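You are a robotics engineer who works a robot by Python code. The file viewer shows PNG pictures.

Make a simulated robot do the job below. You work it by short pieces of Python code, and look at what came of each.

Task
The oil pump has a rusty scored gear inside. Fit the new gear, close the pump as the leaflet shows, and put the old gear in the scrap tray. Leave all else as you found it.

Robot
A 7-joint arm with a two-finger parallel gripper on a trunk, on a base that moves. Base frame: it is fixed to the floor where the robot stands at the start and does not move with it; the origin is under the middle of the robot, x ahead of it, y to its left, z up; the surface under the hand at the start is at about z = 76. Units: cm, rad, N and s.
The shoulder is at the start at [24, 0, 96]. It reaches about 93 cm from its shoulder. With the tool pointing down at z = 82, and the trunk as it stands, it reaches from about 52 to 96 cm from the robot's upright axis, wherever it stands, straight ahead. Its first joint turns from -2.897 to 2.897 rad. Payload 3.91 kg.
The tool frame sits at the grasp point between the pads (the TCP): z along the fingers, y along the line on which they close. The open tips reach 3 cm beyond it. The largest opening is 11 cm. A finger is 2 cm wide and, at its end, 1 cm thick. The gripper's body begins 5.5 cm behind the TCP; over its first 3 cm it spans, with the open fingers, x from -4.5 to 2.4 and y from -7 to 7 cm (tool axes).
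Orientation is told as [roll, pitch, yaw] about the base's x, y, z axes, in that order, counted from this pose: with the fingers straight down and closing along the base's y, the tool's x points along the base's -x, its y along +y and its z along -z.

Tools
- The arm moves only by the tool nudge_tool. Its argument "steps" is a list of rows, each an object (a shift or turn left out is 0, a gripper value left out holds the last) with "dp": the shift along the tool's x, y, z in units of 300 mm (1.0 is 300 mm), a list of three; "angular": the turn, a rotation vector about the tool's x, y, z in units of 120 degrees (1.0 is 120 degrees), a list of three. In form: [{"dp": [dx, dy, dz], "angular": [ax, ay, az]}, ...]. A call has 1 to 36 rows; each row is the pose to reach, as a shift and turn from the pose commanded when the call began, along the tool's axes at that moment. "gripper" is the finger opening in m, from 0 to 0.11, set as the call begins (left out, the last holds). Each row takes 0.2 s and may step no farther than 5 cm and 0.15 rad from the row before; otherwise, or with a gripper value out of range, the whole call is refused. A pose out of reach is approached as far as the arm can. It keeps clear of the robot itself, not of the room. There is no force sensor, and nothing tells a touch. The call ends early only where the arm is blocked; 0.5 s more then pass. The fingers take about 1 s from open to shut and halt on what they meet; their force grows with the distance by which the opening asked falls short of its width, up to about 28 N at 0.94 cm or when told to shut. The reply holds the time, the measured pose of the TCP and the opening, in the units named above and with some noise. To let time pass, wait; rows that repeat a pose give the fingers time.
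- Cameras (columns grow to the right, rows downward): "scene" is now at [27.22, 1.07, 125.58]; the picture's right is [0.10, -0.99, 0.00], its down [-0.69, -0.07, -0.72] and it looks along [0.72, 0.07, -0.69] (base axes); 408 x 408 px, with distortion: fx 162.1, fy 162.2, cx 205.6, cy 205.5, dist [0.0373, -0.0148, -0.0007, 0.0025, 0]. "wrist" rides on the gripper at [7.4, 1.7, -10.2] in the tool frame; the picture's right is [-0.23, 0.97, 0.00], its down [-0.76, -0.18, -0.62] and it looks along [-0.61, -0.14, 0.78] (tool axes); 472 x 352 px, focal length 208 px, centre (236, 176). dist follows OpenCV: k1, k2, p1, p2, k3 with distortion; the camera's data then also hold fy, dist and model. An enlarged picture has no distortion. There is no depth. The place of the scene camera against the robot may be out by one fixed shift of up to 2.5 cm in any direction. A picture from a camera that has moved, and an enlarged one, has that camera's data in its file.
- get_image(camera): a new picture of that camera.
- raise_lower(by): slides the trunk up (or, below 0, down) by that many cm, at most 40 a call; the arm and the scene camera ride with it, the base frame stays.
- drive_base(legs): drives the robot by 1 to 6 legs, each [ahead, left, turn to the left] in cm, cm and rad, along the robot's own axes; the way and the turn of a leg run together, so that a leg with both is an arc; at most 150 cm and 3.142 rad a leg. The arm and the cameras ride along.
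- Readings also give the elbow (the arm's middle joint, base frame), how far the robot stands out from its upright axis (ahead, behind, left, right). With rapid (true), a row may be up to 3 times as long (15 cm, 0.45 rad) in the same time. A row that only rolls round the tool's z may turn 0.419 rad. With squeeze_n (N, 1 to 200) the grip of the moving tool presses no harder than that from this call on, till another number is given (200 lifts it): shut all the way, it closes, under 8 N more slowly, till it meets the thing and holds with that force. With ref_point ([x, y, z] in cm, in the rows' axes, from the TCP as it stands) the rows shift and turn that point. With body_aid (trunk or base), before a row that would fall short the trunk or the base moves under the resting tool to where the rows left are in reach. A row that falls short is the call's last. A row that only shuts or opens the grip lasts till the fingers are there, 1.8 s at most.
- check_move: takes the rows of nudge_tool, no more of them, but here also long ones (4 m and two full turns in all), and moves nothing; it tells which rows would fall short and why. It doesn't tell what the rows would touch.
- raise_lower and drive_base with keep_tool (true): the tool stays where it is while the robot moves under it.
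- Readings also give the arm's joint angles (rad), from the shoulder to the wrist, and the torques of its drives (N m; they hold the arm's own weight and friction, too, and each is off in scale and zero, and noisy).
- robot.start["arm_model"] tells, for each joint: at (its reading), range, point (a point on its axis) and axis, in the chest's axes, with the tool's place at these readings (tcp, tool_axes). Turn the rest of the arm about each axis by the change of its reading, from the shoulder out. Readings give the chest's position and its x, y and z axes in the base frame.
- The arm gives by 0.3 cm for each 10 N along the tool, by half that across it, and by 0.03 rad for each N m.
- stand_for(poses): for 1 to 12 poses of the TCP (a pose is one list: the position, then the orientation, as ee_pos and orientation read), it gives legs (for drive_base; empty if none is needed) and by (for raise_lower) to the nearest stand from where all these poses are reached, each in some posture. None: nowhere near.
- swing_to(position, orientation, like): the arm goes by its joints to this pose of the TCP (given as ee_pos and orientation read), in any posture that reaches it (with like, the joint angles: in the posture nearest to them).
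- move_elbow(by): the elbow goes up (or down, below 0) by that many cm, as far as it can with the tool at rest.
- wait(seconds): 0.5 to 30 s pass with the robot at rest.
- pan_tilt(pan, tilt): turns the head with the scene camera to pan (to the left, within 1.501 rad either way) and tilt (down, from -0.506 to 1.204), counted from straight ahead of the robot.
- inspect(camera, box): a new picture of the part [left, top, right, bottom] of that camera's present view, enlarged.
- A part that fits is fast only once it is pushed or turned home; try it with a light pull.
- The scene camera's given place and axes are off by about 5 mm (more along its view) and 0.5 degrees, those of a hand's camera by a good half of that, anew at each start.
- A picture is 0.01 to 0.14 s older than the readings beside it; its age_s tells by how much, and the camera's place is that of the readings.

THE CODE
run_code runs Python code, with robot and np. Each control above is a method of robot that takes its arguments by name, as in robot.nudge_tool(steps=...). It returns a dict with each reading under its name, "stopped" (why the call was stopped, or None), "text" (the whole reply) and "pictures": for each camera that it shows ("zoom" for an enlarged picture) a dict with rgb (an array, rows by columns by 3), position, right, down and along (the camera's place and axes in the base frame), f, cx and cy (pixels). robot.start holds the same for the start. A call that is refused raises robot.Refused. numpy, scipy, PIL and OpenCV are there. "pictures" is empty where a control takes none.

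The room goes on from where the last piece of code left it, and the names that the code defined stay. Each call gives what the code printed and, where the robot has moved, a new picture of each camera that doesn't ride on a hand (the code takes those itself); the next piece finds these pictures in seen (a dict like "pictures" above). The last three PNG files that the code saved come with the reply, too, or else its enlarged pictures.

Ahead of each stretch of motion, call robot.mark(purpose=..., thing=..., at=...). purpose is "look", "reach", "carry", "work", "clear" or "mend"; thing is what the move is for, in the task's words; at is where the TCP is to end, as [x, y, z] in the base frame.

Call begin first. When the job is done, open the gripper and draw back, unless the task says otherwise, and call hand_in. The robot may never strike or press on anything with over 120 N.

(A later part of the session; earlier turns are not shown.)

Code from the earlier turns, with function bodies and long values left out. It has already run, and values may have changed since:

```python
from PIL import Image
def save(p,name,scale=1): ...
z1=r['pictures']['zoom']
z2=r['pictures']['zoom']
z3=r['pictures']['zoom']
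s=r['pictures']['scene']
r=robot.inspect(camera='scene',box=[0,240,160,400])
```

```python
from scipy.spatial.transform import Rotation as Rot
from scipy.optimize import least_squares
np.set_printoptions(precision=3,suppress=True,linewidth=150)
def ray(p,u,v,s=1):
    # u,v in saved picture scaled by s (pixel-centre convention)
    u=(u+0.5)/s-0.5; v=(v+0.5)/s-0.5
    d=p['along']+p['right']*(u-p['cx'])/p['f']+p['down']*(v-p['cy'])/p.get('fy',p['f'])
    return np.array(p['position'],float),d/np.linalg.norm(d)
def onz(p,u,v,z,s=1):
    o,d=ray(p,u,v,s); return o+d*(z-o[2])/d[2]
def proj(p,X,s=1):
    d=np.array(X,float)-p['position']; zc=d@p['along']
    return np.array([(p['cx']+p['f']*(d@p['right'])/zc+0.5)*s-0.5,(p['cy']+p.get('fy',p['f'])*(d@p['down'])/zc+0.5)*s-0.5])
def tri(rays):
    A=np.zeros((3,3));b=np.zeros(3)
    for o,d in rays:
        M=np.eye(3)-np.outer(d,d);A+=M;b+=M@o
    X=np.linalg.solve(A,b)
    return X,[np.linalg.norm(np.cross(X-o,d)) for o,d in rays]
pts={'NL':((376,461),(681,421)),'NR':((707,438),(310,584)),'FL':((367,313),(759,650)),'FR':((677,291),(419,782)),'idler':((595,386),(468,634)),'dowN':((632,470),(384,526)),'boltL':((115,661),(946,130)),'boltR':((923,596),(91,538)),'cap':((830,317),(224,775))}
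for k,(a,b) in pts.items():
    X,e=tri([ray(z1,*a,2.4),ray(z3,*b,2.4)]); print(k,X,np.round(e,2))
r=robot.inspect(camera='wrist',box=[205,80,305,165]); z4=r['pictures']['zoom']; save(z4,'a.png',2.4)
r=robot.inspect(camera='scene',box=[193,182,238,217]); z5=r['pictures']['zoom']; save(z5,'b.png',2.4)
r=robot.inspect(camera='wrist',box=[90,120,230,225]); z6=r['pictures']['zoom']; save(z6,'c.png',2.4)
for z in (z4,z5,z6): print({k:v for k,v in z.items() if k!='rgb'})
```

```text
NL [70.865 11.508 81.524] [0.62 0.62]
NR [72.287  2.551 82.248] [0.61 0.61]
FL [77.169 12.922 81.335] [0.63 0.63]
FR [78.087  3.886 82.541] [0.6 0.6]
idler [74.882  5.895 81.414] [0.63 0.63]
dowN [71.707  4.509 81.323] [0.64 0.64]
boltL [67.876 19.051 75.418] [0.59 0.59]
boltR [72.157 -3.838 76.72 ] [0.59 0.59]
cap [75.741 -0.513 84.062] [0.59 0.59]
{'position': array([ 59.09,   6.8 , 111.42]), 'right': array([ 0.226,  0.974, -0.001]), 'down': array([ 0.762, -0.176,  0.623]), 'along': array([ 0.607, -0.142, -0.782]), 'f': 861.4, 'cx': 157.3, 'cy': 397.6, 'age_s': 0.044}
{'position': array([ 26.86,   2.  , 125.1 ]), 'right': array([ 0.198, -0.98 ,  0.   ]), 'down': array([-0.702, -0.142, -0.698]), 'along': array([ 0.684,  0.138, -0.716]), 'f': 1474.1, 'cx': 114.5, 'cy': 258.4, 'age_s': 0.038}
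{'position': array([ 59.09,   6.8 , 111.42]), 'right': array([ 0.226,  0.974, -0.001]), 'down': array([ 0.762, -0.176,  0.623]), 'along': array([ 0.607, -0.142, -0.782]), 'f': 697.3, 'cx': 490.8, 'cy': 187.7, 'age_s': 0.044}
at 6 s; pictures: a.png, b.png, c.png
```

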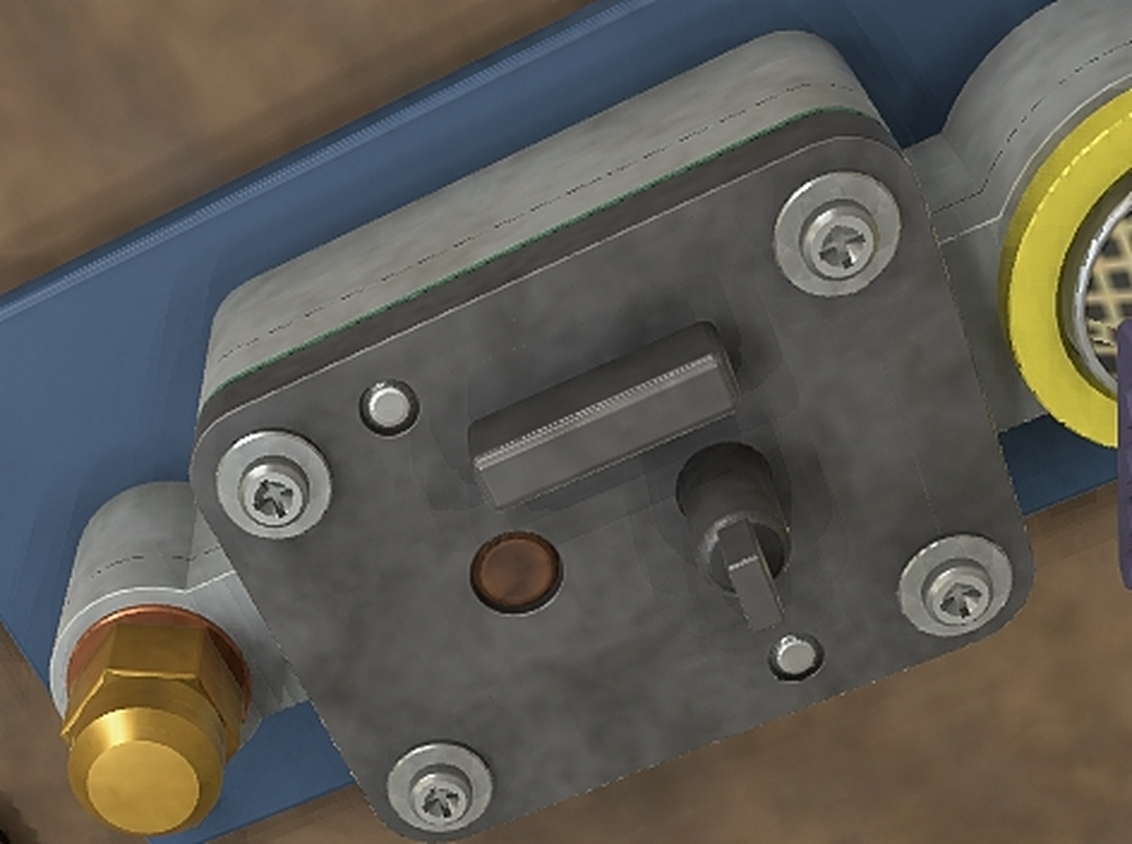

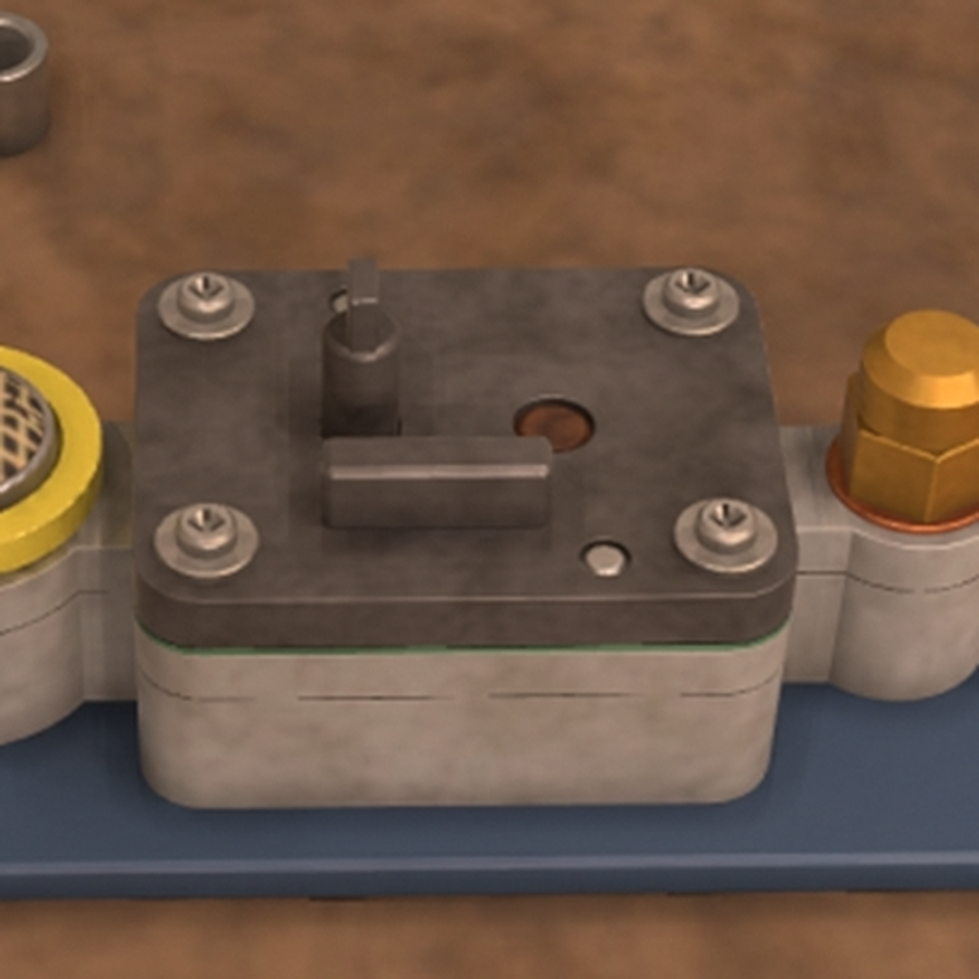

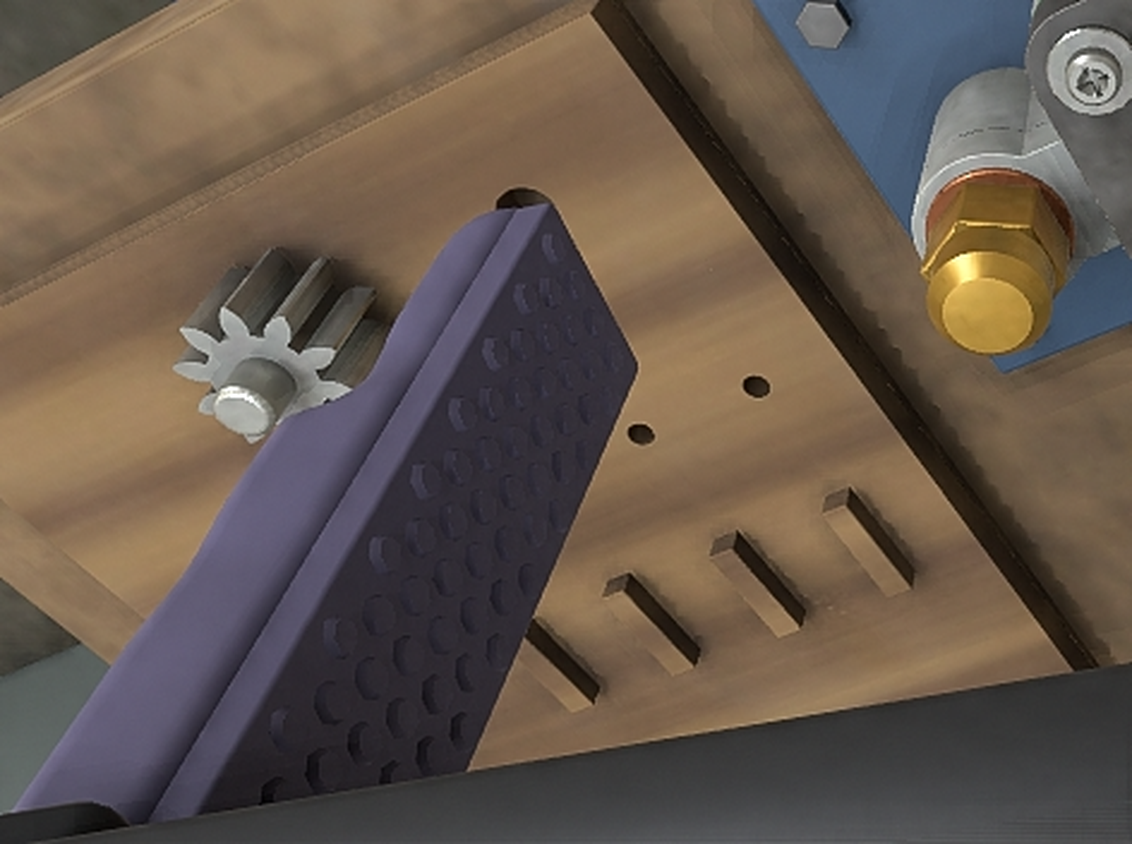

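```python
R0=np.diag([-1.,1.,-1.])
def Rof(o): return Rot.from_euler('xyz',o).as_matrix()@R0
def pose(r): return np.array(r['ee_pos'],float),Rof(r['orientation'])
from PIL import ImageDraw
def draw(p,name,pts,s=2.4,col=(255,0,0)):
    im=Image.fromarray(np.asarray(p['rgb']).astype(np.uint8)); im=im.resize((round(im.width*s),round(im.height*s)),Image.LANCZOS)
    d=ImageDraw.Draw(im)
    for X in pts:
        u,v=proj(p,X,s); d.line([u-5,v,u+5,v],fill=col); d.line([u,v-5,u,v+5],fill=col)
    im.save(name)
P0=np.array([66.46,5.19,101.22]); Rr=Rof([-0.001,0.001,0.001])
tips=[P0+Rr@np.array([x,y,3]) for x in(-1,1) for y in(-5.5,5.5)]
r=robot.inspect(camera='wrist',box=[115,130,195,190]); f1=r['pictures']['zoom']; draw(f1,'a.png',tips)
print(r.keys())
r=robot.inspect(camera='wrist',box=[285,95,365,155]); f2=r['pictures']['zoom']; draw(f2,'b.png',tips)
r=robot.inspect(camera='scene',box=[185,135,255,205]); f3=r['pictures']['zoom']; draw(f3,'c.png',tips)
for f in (f1,f2,f3): print([proj(f,t,2.4) for t in tips])
```

```text
dict_keys(['stopped', 'text', '5.87 times; it has an f, cx and cy of its own', 'pictures'])
[array([812.446, 544.222]), array([2830.904,  147.865]), array([653.322, 242.424]), array([2833.307, -223.722])]
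[array([-1581.074,  1036.942]), array([437.384, 640.585]), array([-1740.198,   735.144]), array([439.787, 268.998])]
[array([793.101, 526.383]), array([268.15 , 467.857]), array([788.481, 582.964]), array([248.331, 520.888])]
at 6 s; pictures: a.png, b.png, c.png
```

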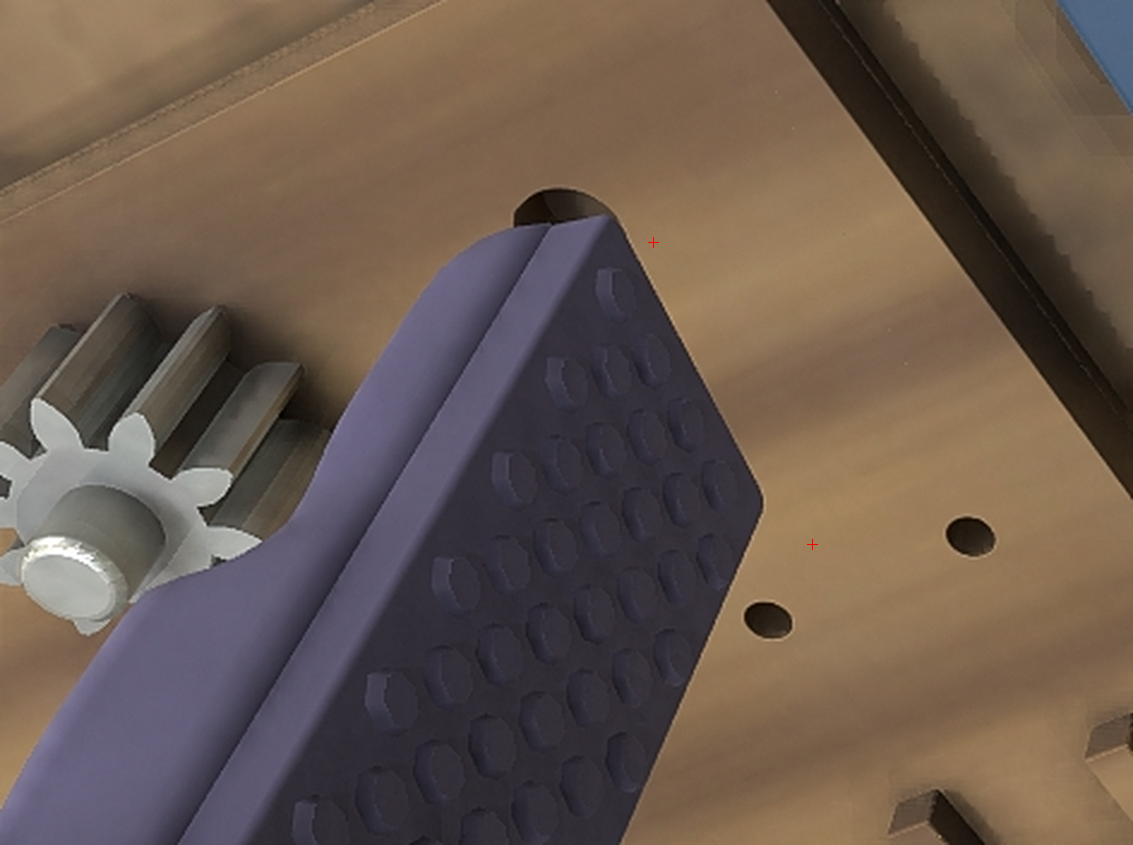

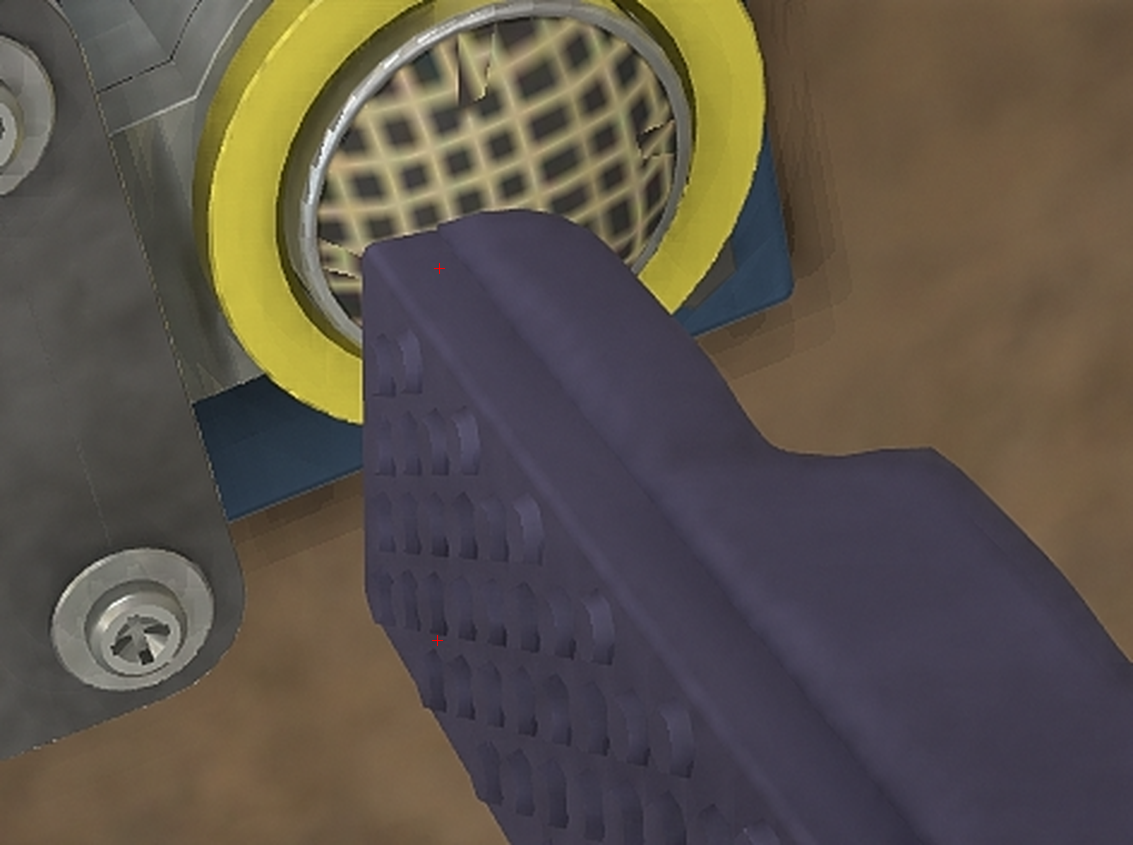

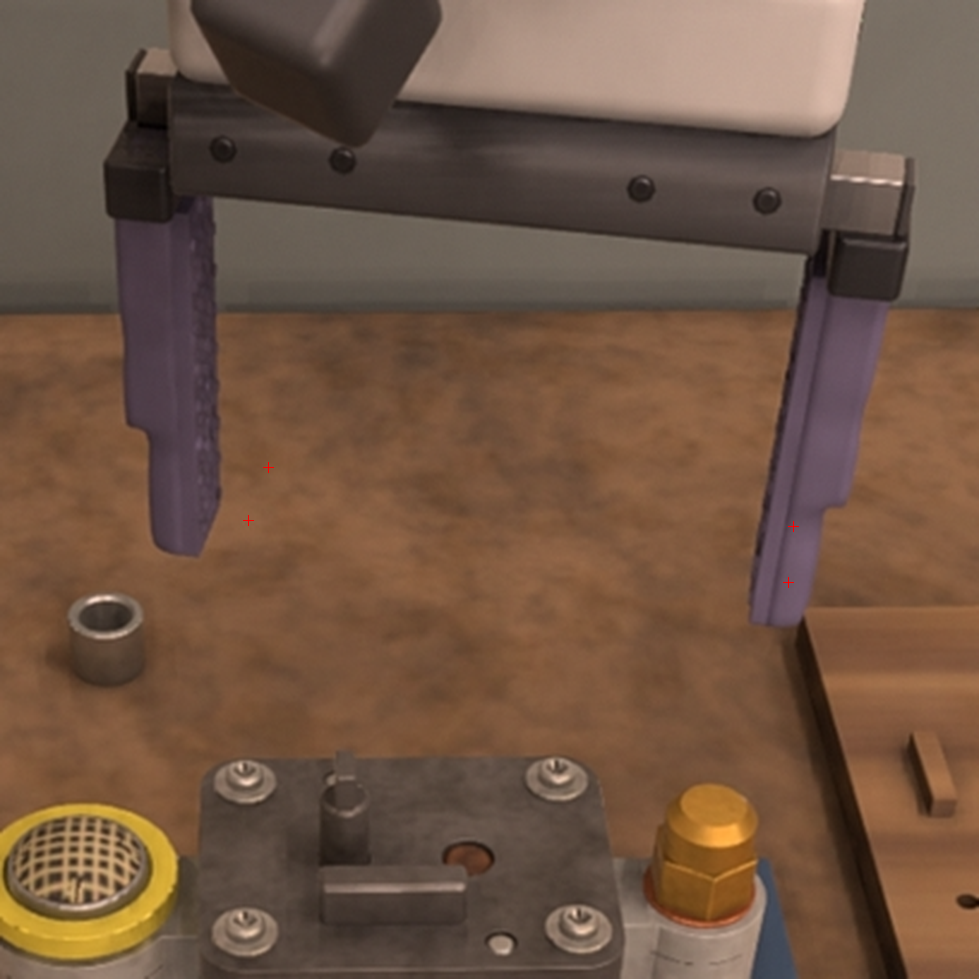

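```python
OBS=[]   # (pic,kind,name,u,v,scale,sigma_px)
TOOLOBS=[] # (pic,kind,toolpose,point in tool,u,v,scale,sigma)
def corr(p,x):
    Rc=np.array([p['right'],p['down'],p['along']]).T
    U,_,Vt=np.linalg.svd(Rc); Rc=U@Vt
    q=dict(p); Rn=Rc@Rot.from_rotvec(x[3:6]).as_matrix()
    q['position']=np.array(p['position'])+Rc@x[:3]; q['right'],q['down'],q['along']=Rn.T
    return q
def corrS(p,x):
    q=corr(p,np.r_[0,0,0,x[3:6]]); q['position']=np.array(p['position'])+x[:3]; return q
def add(p,kind,d,s=2.4,sig=2):
    for k,uv in d.items(): OBS.append((p,kind,k,uv[0],uv[1],s,sig))
add(z1,'s',{k:v[0] for k,v in pts.items()},sig=3); add(z3,'w',{k:v[1] for k,v in pts.items()})
add(z4,'w',{'NL':(843,247),'NR':(274,499),'FL':(960,601),'FR':(440,802),'idler':(517,572),'dowN':(389,407),'dowF':(796,657),'cap':(143,784)})
add(z5,'s',{'NL':(206,519),'NR':(727,514),'FL':(205,286),'FR':(691,281),'idler':(554,426),'dowN':(605,559),'cap':(929,340)},sig=3)
TP=(P0,Rr)
TOOLOBS+=[(f1,'w',TP,(1,-5.5,3),612,210,2.4,5),(f1,'w',TP,(-1,-5.5,3),768,503,2.4,5),(f2,'w',TP,(1,5.5,3),362,245,2.4,5),(f2,'w',TP,(-1,5.5,3),366,608,2.4,6),
 (f3,'s',TP,(1,5.5,3),200,557,2.4,3),(f3,'s',TP,(-1,5.5,3),222,503,2.4,4),(f3,'s',TP,(1,-5.5,3),750,624,2.4,3)]
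SAMEZ=[['NL','NR','FL','FR'],['boltL','boltR'],['dowN','dowF']]
CAL={'w':np.zeros(6),'s':np.zeros(6)}; PT={}
def C(p,kind='w'): return corr(p,CAL['w']) if kind=='w' else corrS(p,CAL['s'])
def bundle(verbose=True,viewsig=(0.03,0.001)):
    names=sorted({o[2] for o in OBS})
    views={}
    for o in OBS:
        if o[1]=='w': views.setdefault(tuple(np.round(o[0]['position'],2)),len(views))
    X0=[]
    for n in names:
        if n in PT: X0.append(PT[n]); continue
        rs=[ray(C(o[0],o[1]),o[3],o[4],o[5]) for o in OBS if o[2]==n]
        X0.append(rs[0][0]+rs[0][1]*(79-rs[0][0][2])/rs[0][1][2])
    X0=np.array(X0); nv=len(views)
    x0=np.r_[CAL['w'],CAL['s'],np.zeros(6*nv),X0.ravel()]
    def res(x,rep=False):
        w,s=x[:6],x[6:12]; V=x[12:12+6*nv].reshape(-1,6); X=x[12+6*nv:].reshape(-1,3); out=[]; cache={}
        for p,k,n,u,v,sc,sg in OBS:
            if id(p) not in cache:
                cache[id(p)]=corr(p,w+V[views[tuple(np.round(p['position'],2))]]) if k=='w' else corrS(p,s)
            e=proj(cache[id(p)],X[names.index(n)],sc)-(u,v); out.append(e/sg)
            if rep and np.linalg.norm(e)>2*sg: print('  big',k,n,e)
        for p,k,(P,R),t,u,v,sc,sg in TOOLOBS:
            q=corr(p,w) if k=='w' else corrS(p,s); e=proj(q,P+R@np.array(t),sc)-(u,v); out.append(e/sg)
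            if rep: print('  tool',k,t,e)
        out+= [w[:3]/0.3,w[3:]/0.005,s[:3]/1.5,s[3:]/0.009,(V[:,:3]/viewsig[0]).ravel(),(V[:,3:]/viewsig[1]).ravel(),((X-X0)/30).ravel()]
        for g in SAMEZ:
            zz=np.array([X[names.index(n),2] for n in g if n in names])
            if len(zz): out.append((zz-zz.mean())/0.01)
        return np.concatenate(out)
    sol=least_squares(res,x0); x=sol.x
    CAL['w'],CAL['s']=x[:6],x[6:12]; X=x[12+6*nv:].reshape(-1,3)
    cov=np.linalg.inv(sol.jac.T@sol.jac); sd=np.sqrt(np.diag(cov))
    for i,n in enumerate(names): PT[n]=X[i]
    if verbose:
        res(x,True); print('cost',sol.cost,'w',x[:6],sd[:6],'\ns',x[6:12]); print('views',x[12:12+6*nv].reshape(-1,6))
        for i,n in enumerate(names): print(n,X[i],sd[12+6*nv+3*i:15+6*nv+3*i])
bundle()
print(np.linalg.norm(PT['NL']-PT['NR']),np.linalg.norm(PT['NL']-PT['FL']),np.arctan2(*(PT['FL']-PT['NL'])[1::-1]),np.arctan2(*(PT['NL']-PT['NR'])[1::-1])-np.pi/2)
```

```text
tool w (1, -5.5, 3) [-1.338 -2.84 ]
  tool w (-1, -5.5, 3) [2.438 4.835]
  tool w (1, 5.5, 3) [ 0.134 -2.93 ]
  tool w (-1, 5.5, 3) [-1.021  2.74 ]
  tool s (1, 5.5, 3) [0.896 0.422]
  tool s (-1, 5.5, 3) [ 0.402 -0.797]
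  tool s (1, -5.5, 3) [-1.082  0.013]
cost 7.975363479589365 w [ 0.284  0.175 -0.205 -0.002  0.001 -0.002] [0.069 0.067 0.037 0.004 0.004 0.002] 
s [ 1.451 -0.547  0.195 -0.004  0.003 -0.003]
views [[ 0.    -0.     0.001  0.    -0.     0.   ]]
FL [76.606 12.338 82.971] [0.209 0.097 0.242]
FR [78.518  3.633 82.971] [0.226 0.079 0.242]
NL [70.628 11.031 82.971] [0.152 0.08  0.241]
NR [72.543  2.32  82.971] [0.169 0.072 0.241]
boltL [67.556 18.127 77.459] [0.161 0.151 0.332]
boltR [72.439 -4.006 77.458] [0.206 0.134 0.331]
cap [76.245 -0.741 84.326] [0.209 0.093 0.246]
dowF [77.56   9.808 82.185] [0.225 0.09  0.254]
dowN [71.85   4.259 82.185] [0.168 0.068 0.254]
idler [75.007  5.627 82.195] [0.21  0.072 0.279]
8.918191814616867 6.119042613006236 0.21538399804056474 0.2164329517669905
at 6 s; pictures: none, as the robot has not moved
```

```python
ST={'P':P0.copy(),'R':Rof([0,0,0]),'last':None}
def Ry(yaw): return Rof([0,0,yaw])
def rows_for(poses):
    P,R=ST['P'],ST['R']
    return [{'dp':list(R.T@(p-P)/30.),'angular':list(Rot.from_matrix(R.T@r).as_rotvec()/np.radians(120))} for p,r in poses]
def seg(P1,R1,P2,R2,step=4.0,astep=0.13,n=None):
    rv=Rot.from_matrix(R1.T@R2).as_rotvec()
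    if n is None: n=max(1,int(np.ceil(np.linalg.norm(P2-P1)/step-1e-6)),int(np.ceil(np.linalg.norm(rv)/astep-1e-6)))
    return [(P1+(P2-P1)*i/n,R1@Rot.from_rotvec(rv*i/n).as_matrix()) for i in range(1,n+1)]
def send(poses,quiet=False,**kw):
    r=robot.nudge_tool(steps=rows_for(poses),**kw)
    ST['P'],ST['R']=np.array(poses[-1][0],float),poses[-1][1]; ST['last']=r
    P,R=pose(r)
    if not quiet or r['stopped']:
        print('t',r['t'],'pos',P,'err',P-ST['P'],'ori',r['orientation'],'aerr',Rot.from_matrix(R@ST['R'].T).as_rotvec(),'gap',r['finger_gap'],'stop',r['stopped'])
        print('   q',r['joint angles'],'tau',r['joint torques'],'chest',r['chest position'])
    if 'reach' in r['text'] or 'block' in r['text'] or 'short' in r['text']: print('!!',r['text'])
    return r
def go(way,**kw):
    # way: list of (P, yaw or R, step)
    poses=[];P,R=ST['P'],ST['R']
    for w in way:
        P2=np.array(w[0],float); R2=R if w[1] is None else (Ry(w[1]) if np.isscalar(w[1]) else w[1])
        poses+=seg(P,R,P2,R2,step=w[2] if len(w)>2 else 4.0); P,R=P2,R2
    return send(poses,**kw)
def hold(n=1,**kw): return send([(ST['P'],ST['R'])]*n,**kw)
def wz(X,w=80,name=None,s=2.4,pts=(),cam='wrist'):
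    # enlarged picture round the point X
    b=robot.get_image(camera=cam)['pictures'][cam]; kind='w' if cam=='wrist' else 's'
    u,v=proj(C(b,kind),X); H,W=b['rgb'].shape[:2]; h=w*H/W
    l=float(np.clip(u-w/2,0,W-w)); t=float(np.clip(v-h/2,0,H-h))
    z=robot.inspect(camera=cam,box=[round(l),round(t),round(l+w),round(t+h)])['pictures']['zoom']
    if name: draw(C(z,kind),name,pts,s)
    return z
YAW=0.216
tgt=np.array([PT['NR'][0],PT['NR'][1],90.5])
print(robot.check_move(steps=rows_for([(tgt,Ry(YAW)),(tgt-[0,0,5.2],Ry(YAW))]))['text'])
robot.mark(purpose='reach',thing='near right cover screw',at=list(tgt-[0,0,5]))
r=go([(tgt,YAW,3.0)],gripper=0.022)
print(r['pictures'].keys())
w1=robot.get_image(camera='wrist')['pictures']['wrist']; save(w1,'a.png',2)
P,R=pose(r); print(R.T@(w1['position']-P))
cen=np.mean([PT[k] for k in('NL','NR','FL','FR')],0)
v1=wz(cen,170,'b.png',pts=[PT[k] for k in PT])
```

```text
every row is in reach
t 7.1 pos [72.5   2.34 90.5 ] err [-0.043  0.02   0.   ] ori [-0.003, 0.003, 0.212] aerr [-0.004  0.002 -0.004] gap 2.2 stop None
   q [-0.967, 1.782, 1.36, 1.782, 1.314, 1.726, 2.072] tau [-0.4, 15.34, -8.65, -1.95, 0.14, -0.21, -0.11] chest [14.01, -0.08, 96.17]
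dict_keys([])
[  7.427   1.582 -10.203]
at 7 s; pictures: scene, a.png, b.png
```

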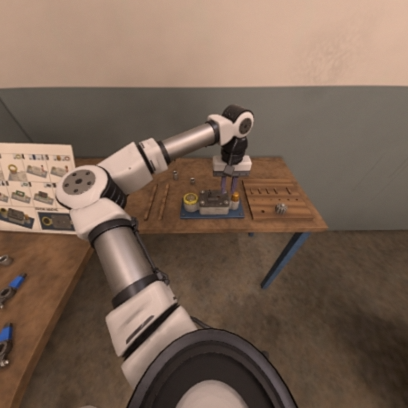

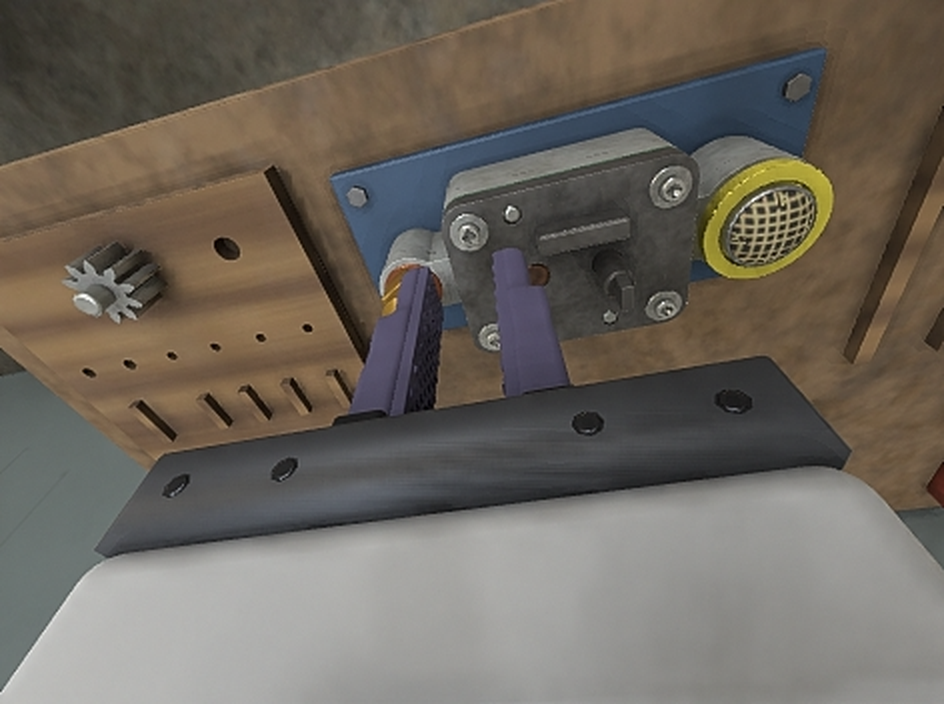

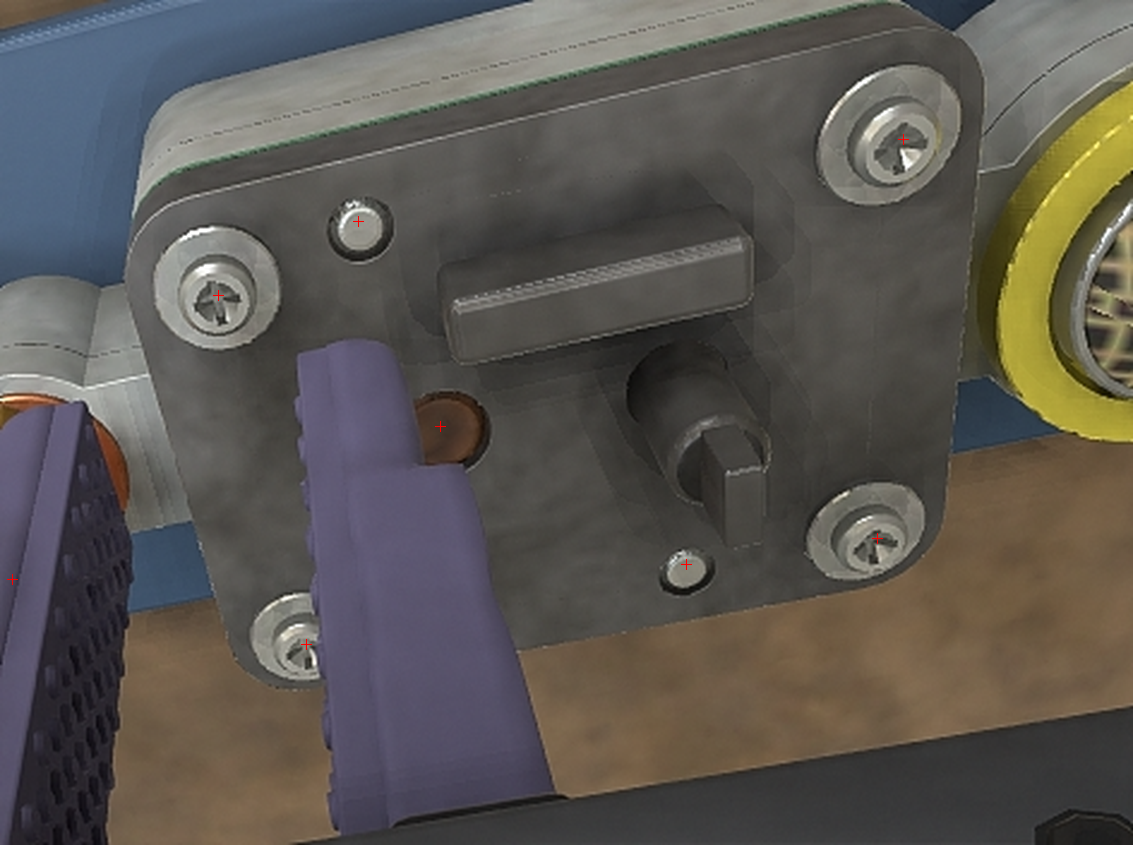

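```python
add(v1,'w',{'NL':(900,148),'NR':(218,302),'FL':(875,547),'FR':(305,653),'dowN':(360,229),'dowF':(686,570),'idler':(445,428)})
TP1=pose(r)
v2=robot.inspect(camera='wrist',box=[190,95,270,155])['pictures']['zoom']
tips=[TP1[0]+TP1[1]@np.array([x,y,3]) for x in(-1,1) for y in(-1.1,1.1)]
draw(C(v2),'a.png',tips)
v3=robot.inspect(camera='wrist',box=[20,100,185,223])['pictures']['zoom']; save(v3,'b.png',2.4)
s3=robot.inspect(camera='scene',box=[243,170,311,238])['pictures']['zoom']; save(s3,'c.png',2.4)
```

```text
at 7 s; pictures: a.png, b.png, c.png
```

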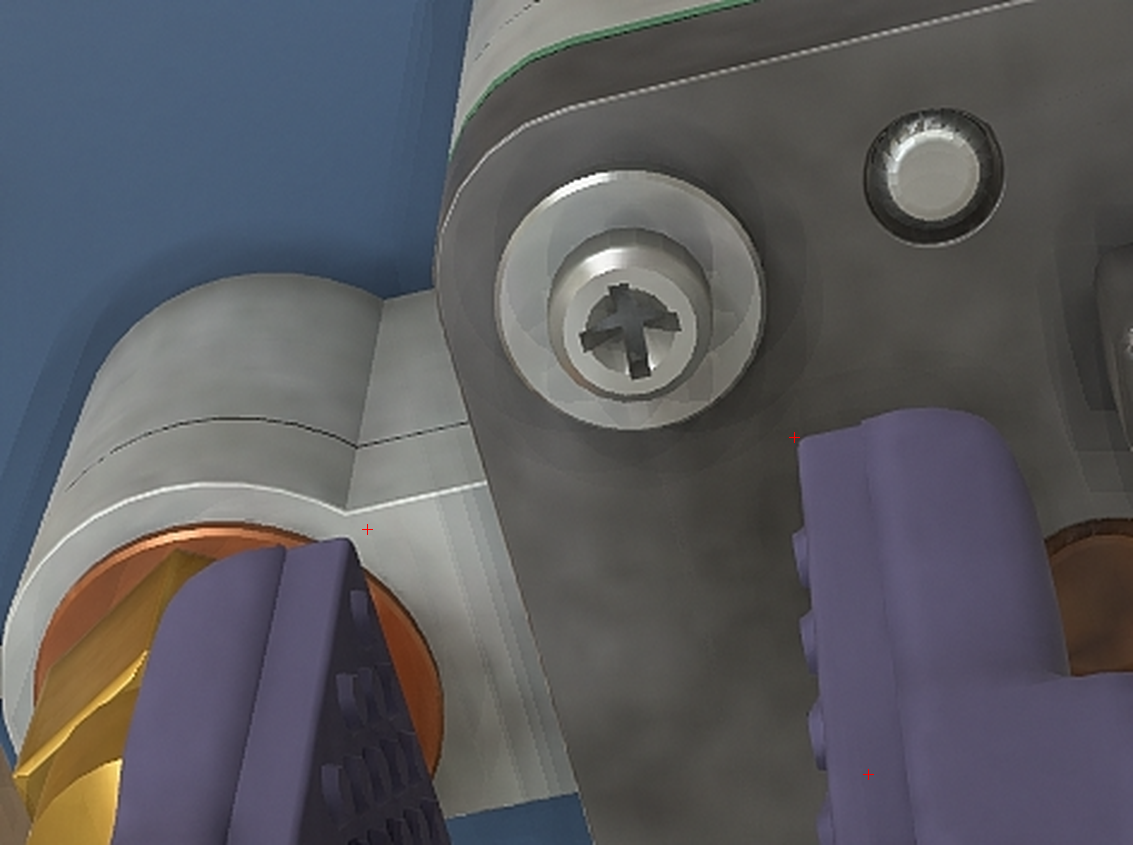

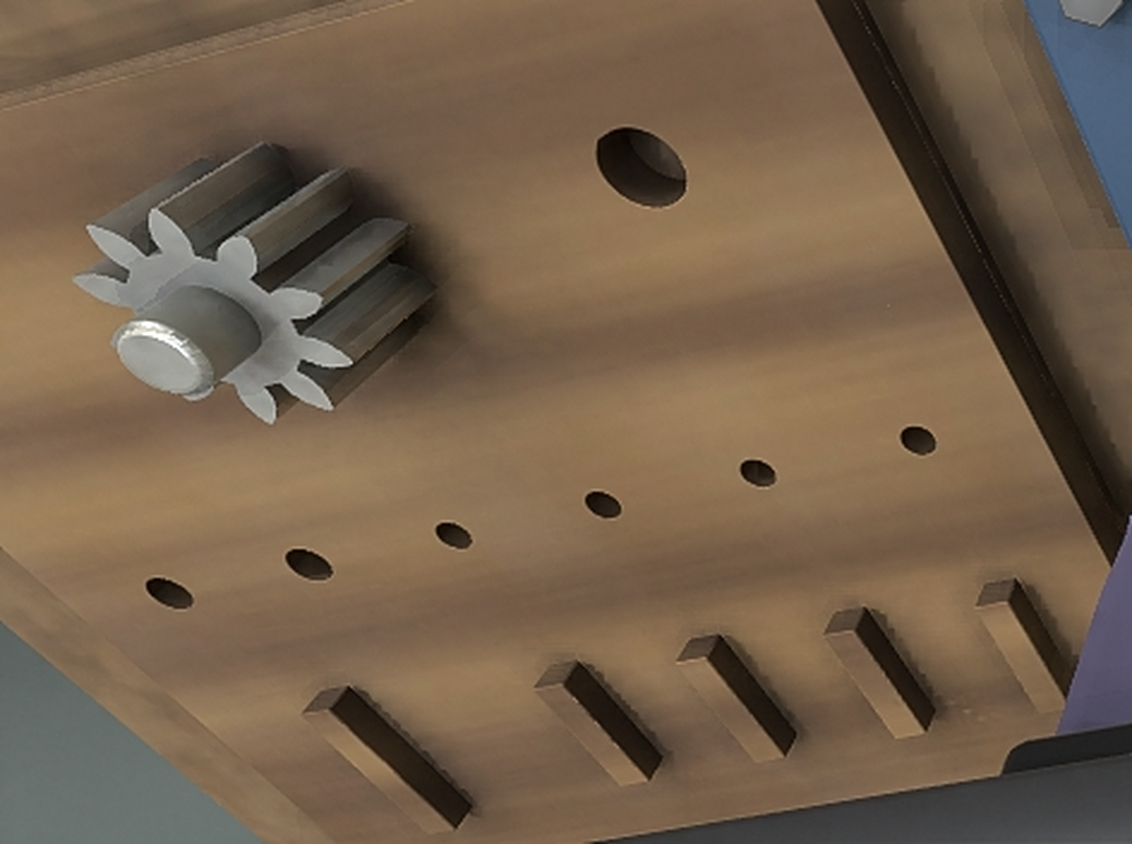

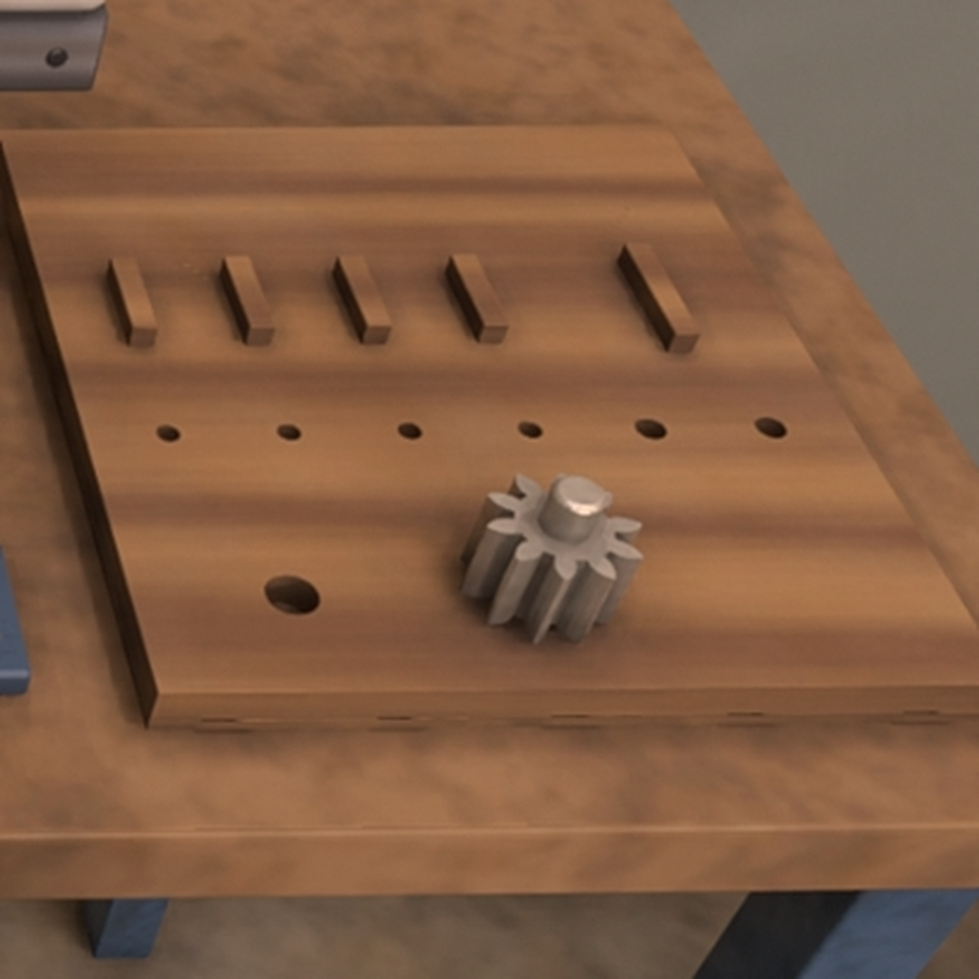

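```python
add(v2,'w',{'NR':(630,331),'dowN':(934,178)})
add(v3,'w',{'h1':(918,440),'h2':(758,473),'h3':(603,504),'h4':(453,535),'h5':(309,564),'h6':(169,593),'hg':(641,167),'gear':(156,360)})
add(s3,'s',{'h1':(168,433),'h2':(288,432),'h3':(409,431),'h4':(530,430),'h5':(650,429),'h6':(771,428),'hg':(292,595),'gear':(580,492)},sig=3)
add(z6,'w',{'h1':(756,386),'h2':(641,434),'gear':(242,411)})
add(f1,'w',{'h1':(970,536),'h2':(768,620),'gear':(68,582)})
add(z2,'s',{'h1':(189,407),'h2':(287,400),'h3':(384,392),'h4':(481,385),'h5':(577,378),'h6':(672,370),'hg':(298,535),'gear':(520,434)},sig=3)
SAMEZ.append(['h1','h2','h3','h4','h5','h6','hg'])
po=0.06
TOOLOBS[:]=[(a,b,c,(t[0],t[1]+np.sign(t[1])*po,t[2]),u,v,s,sg) for a,b,c,t,u,v,s,sg in TOOLOBS]
TOOLOBS+=[(v2,'w',TP1,(1,1.1+po,3),798,437,2.4,5),(v2,'w',TP1,(1,-1.1-po,3),352,535,2.4,5)]
bundle()
def circ(c,r,n=24): return [np.array([c[0]+r*np.cos(a),c[1]+r*np.sin(a),c[2]]) for a in np.linspace(0,2*np.pi,n,endpoint=False)]
def over(p,name,curves,s=2.4,kind='w'):
    q=C(p,kind); im=Image.fromarray(np.asarray(p['rgb']).astype(np.uint8)); im=im.resize((round(im.width*s),round(im.height*s)),Image.LANCZOS)
    d=ImageDraw.Draw(im); cols=[(255,0,0),(0,255,0),(0,255,255),(255,255,0),(255,0,255)]
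    for i,cv in enumerate(curves):
        for X in cv:
            u,v=proj(q,X,s); d.ellipse([u-1.2,v-1.2,u+1.2,v+1.2],fill=cols[i%5])
    im.save(name)
n=PT['NR']
over(v2,'a.png',[circ(n,0.4),circ(n-[0,0,0.45],0.5),circ(n-[0,0,0.45],0.85)])
s4=wz(n+[0,0,2],50,cam='scene'); over(s4,'b.png',[circ(n,0.4),circ(n-[0,0,0.45],0.5),circ(n-[0,0,0.45],0.85),tips],kind='s')
```

```text
tool w (1, np.float64(-5.56), 3) [-3.905 -0.008]
  tool w (-1, np.float64(-5.56), 3) [-1.151  4.328]
  tool w (1, np.float64(5.56), 3) [-0.945 -1.197]
  tool w (-1, np.float64(5.56), 3) [-2.009  0.724]
  tool s (1, np.float64(5.56), 3) [0.034 1.41 ]
  tool s (-1, np.float64(5.56), 3) [-0.501  0.909]
  tool s (1, np.float64(-5.56), 3) [1.362 1.117]
  tool w (1, 1.1600000000000001, 3) [4.002 0.39 ]
  tool w (1, -1.1600000000000001, 3) [ 4.284 -1.131]
cost 20.24020396024677 w [ 0.297  0.175 -0.356 -0.003  0.001 -0.001] [0.044 0.047 0.036 0.003 0.003 0.002] 
s [ 1.125 -0.586  0.122  0.002  0.003 -0.003]
views [[ 0.005  0.016 -0.006 -0.    -0.001  0.001]
 [-0.01  -0.031  0.009  0.001  0.001 -0.001]]
FL [76.653 12.369 83.057] [0.083 0.058 0.098]
FR [78.569  3.631 83.057] [0.089 0.045 0.098]
NL [70.638 11.052 83.057] [0.059 0.049 0.098]
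NR [72.561  2.324 83.057] [0.061 0.035 0.098]
boltL [67.563 18.158 77.573] [0.095 0.095 0.194]
boltR [72.431 -4.007 77.573] [0.118 0.085 0.194]
cap [76.213 -0.733 84.48 ] [0.112 0.054 0.145]
dowF [77.564  9.827 82.309] [0.096 0.057 0.116]
dowN [71.865  4.296 82.309] [0.064 0.036 0.116]
gear [ 76.705 -18.791  81.745] [0.111 0.131 0.143]
h1 [81.266 -9.05  77.718] [0.133 0.087 0.161]
h2 [ 82.043 -12.548  77.718] [0.139 0.103 0.161]
h3 [ 82.78  -16.045  77.718] [0.152 0.126 0.161]
h4 [ 83.557 -19.562  77.718] [0.158 0.145 0.161]
h5 [ 84.315 -23.053  77.718] [0.164 0.165 0.161]
h6 [ 85.099 -26.574  77.719] [0.17  0.185 0.161]
hg [ 75.348 -12.363  77.718] [0.107 0.101 0.161]
idler [74.877  5.657 82.474] [0.095 0.043 0.143]
at 7 s; pictures: a.png, b.png
```

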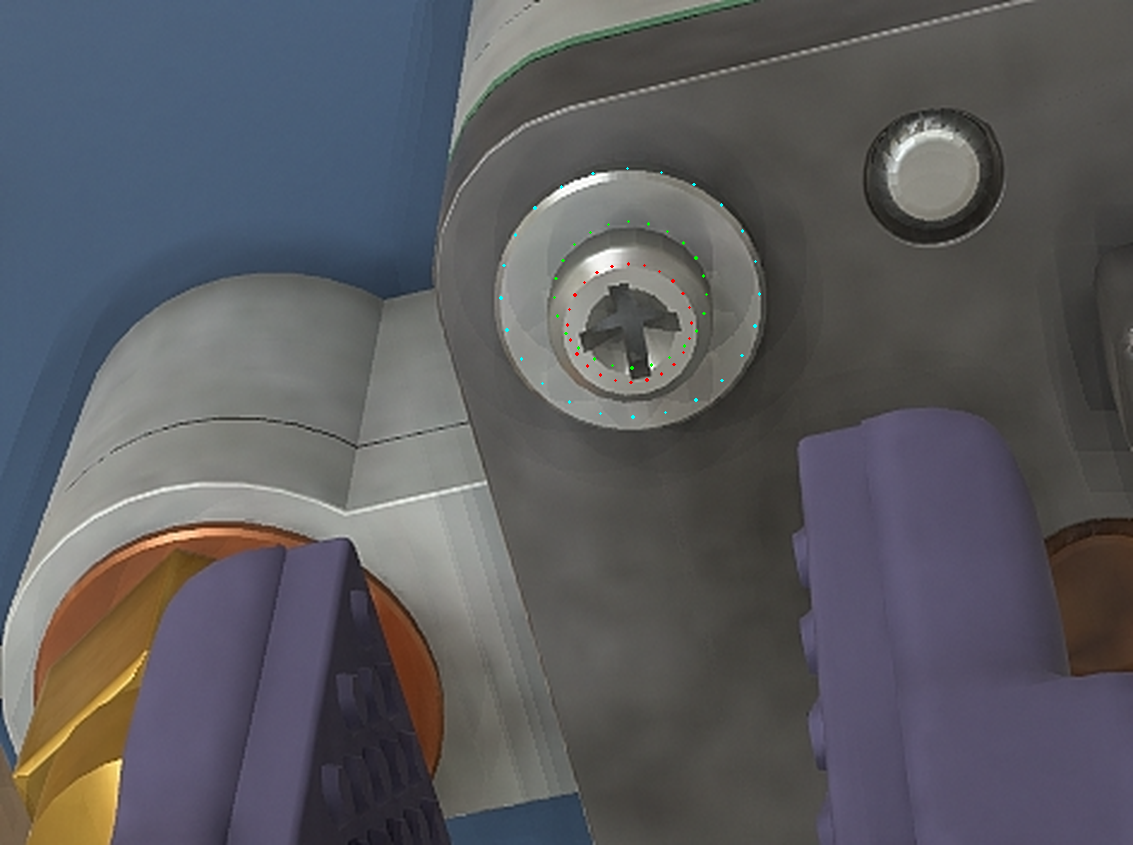

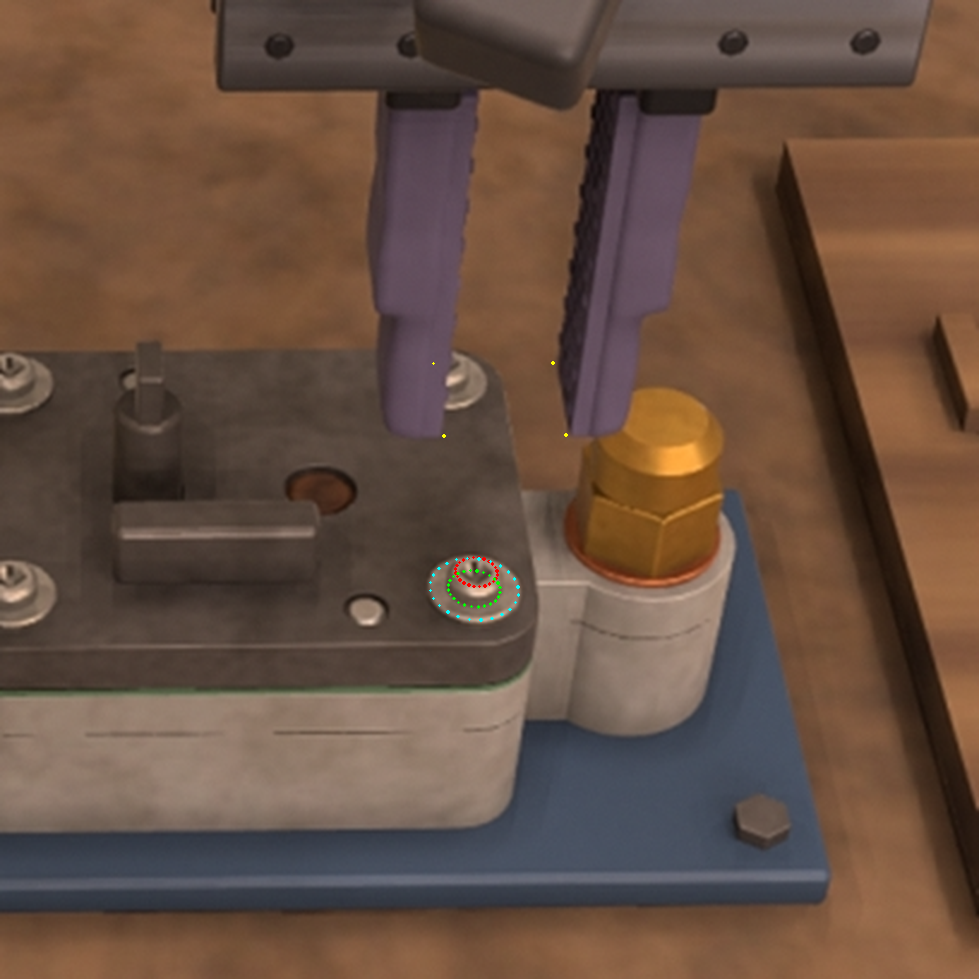

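```python
n=PT['NR'].copy()
r=go([([n[0],n[1],86.2],YAW,2.0)],gripper=0.016)
TP2=pose(r)
def tipsof(TP,gap): return [TP[0]+TP[1]@np.array([x,y,3]) for x in(-1,1) for y in(-gap/2-po,gap/2+po)]
v4=wz(n,80); over(v4,'a.png',[circ(n,0.43),circ(n-[0,0,0.4],0.53),circ(n-[0,0,0.4],0.9),tipsof(TP2,1.6)])
v5=wz(cen,200,'b.png',pts=[PT[k] for k in PT])
s4=wz(n+[0,0,1],40,cam='scene'); over(s4,'c.png',[circ(n,0.43),circ(n-[0,0,0.4],0.9),tipsof(TP2,1.6)],kind='s')
print(TP2[1].T@(v4['position']-TP2[0]))
```

```text
t 8.3 pos [72.53  2.34 86.28] err [-0.031  0.016  0.08 ] ori [-0.002, 0.002, 0.216] aerr [-0.002  0.002  0.   ] gap 1.56 stop None
   q [-0.976, 1.73, 1.422, 1.82, 1.377, 1.674, 2.059] tau [0.34, 16.21, -8.75, -1.41, 0.12, -0.02, -0.03] chest [14.02, -0.08, 96.17]
[  7.432   1.616 -10.138]
at 8 s; pictures: scene, a.png, b.png, c.png
```

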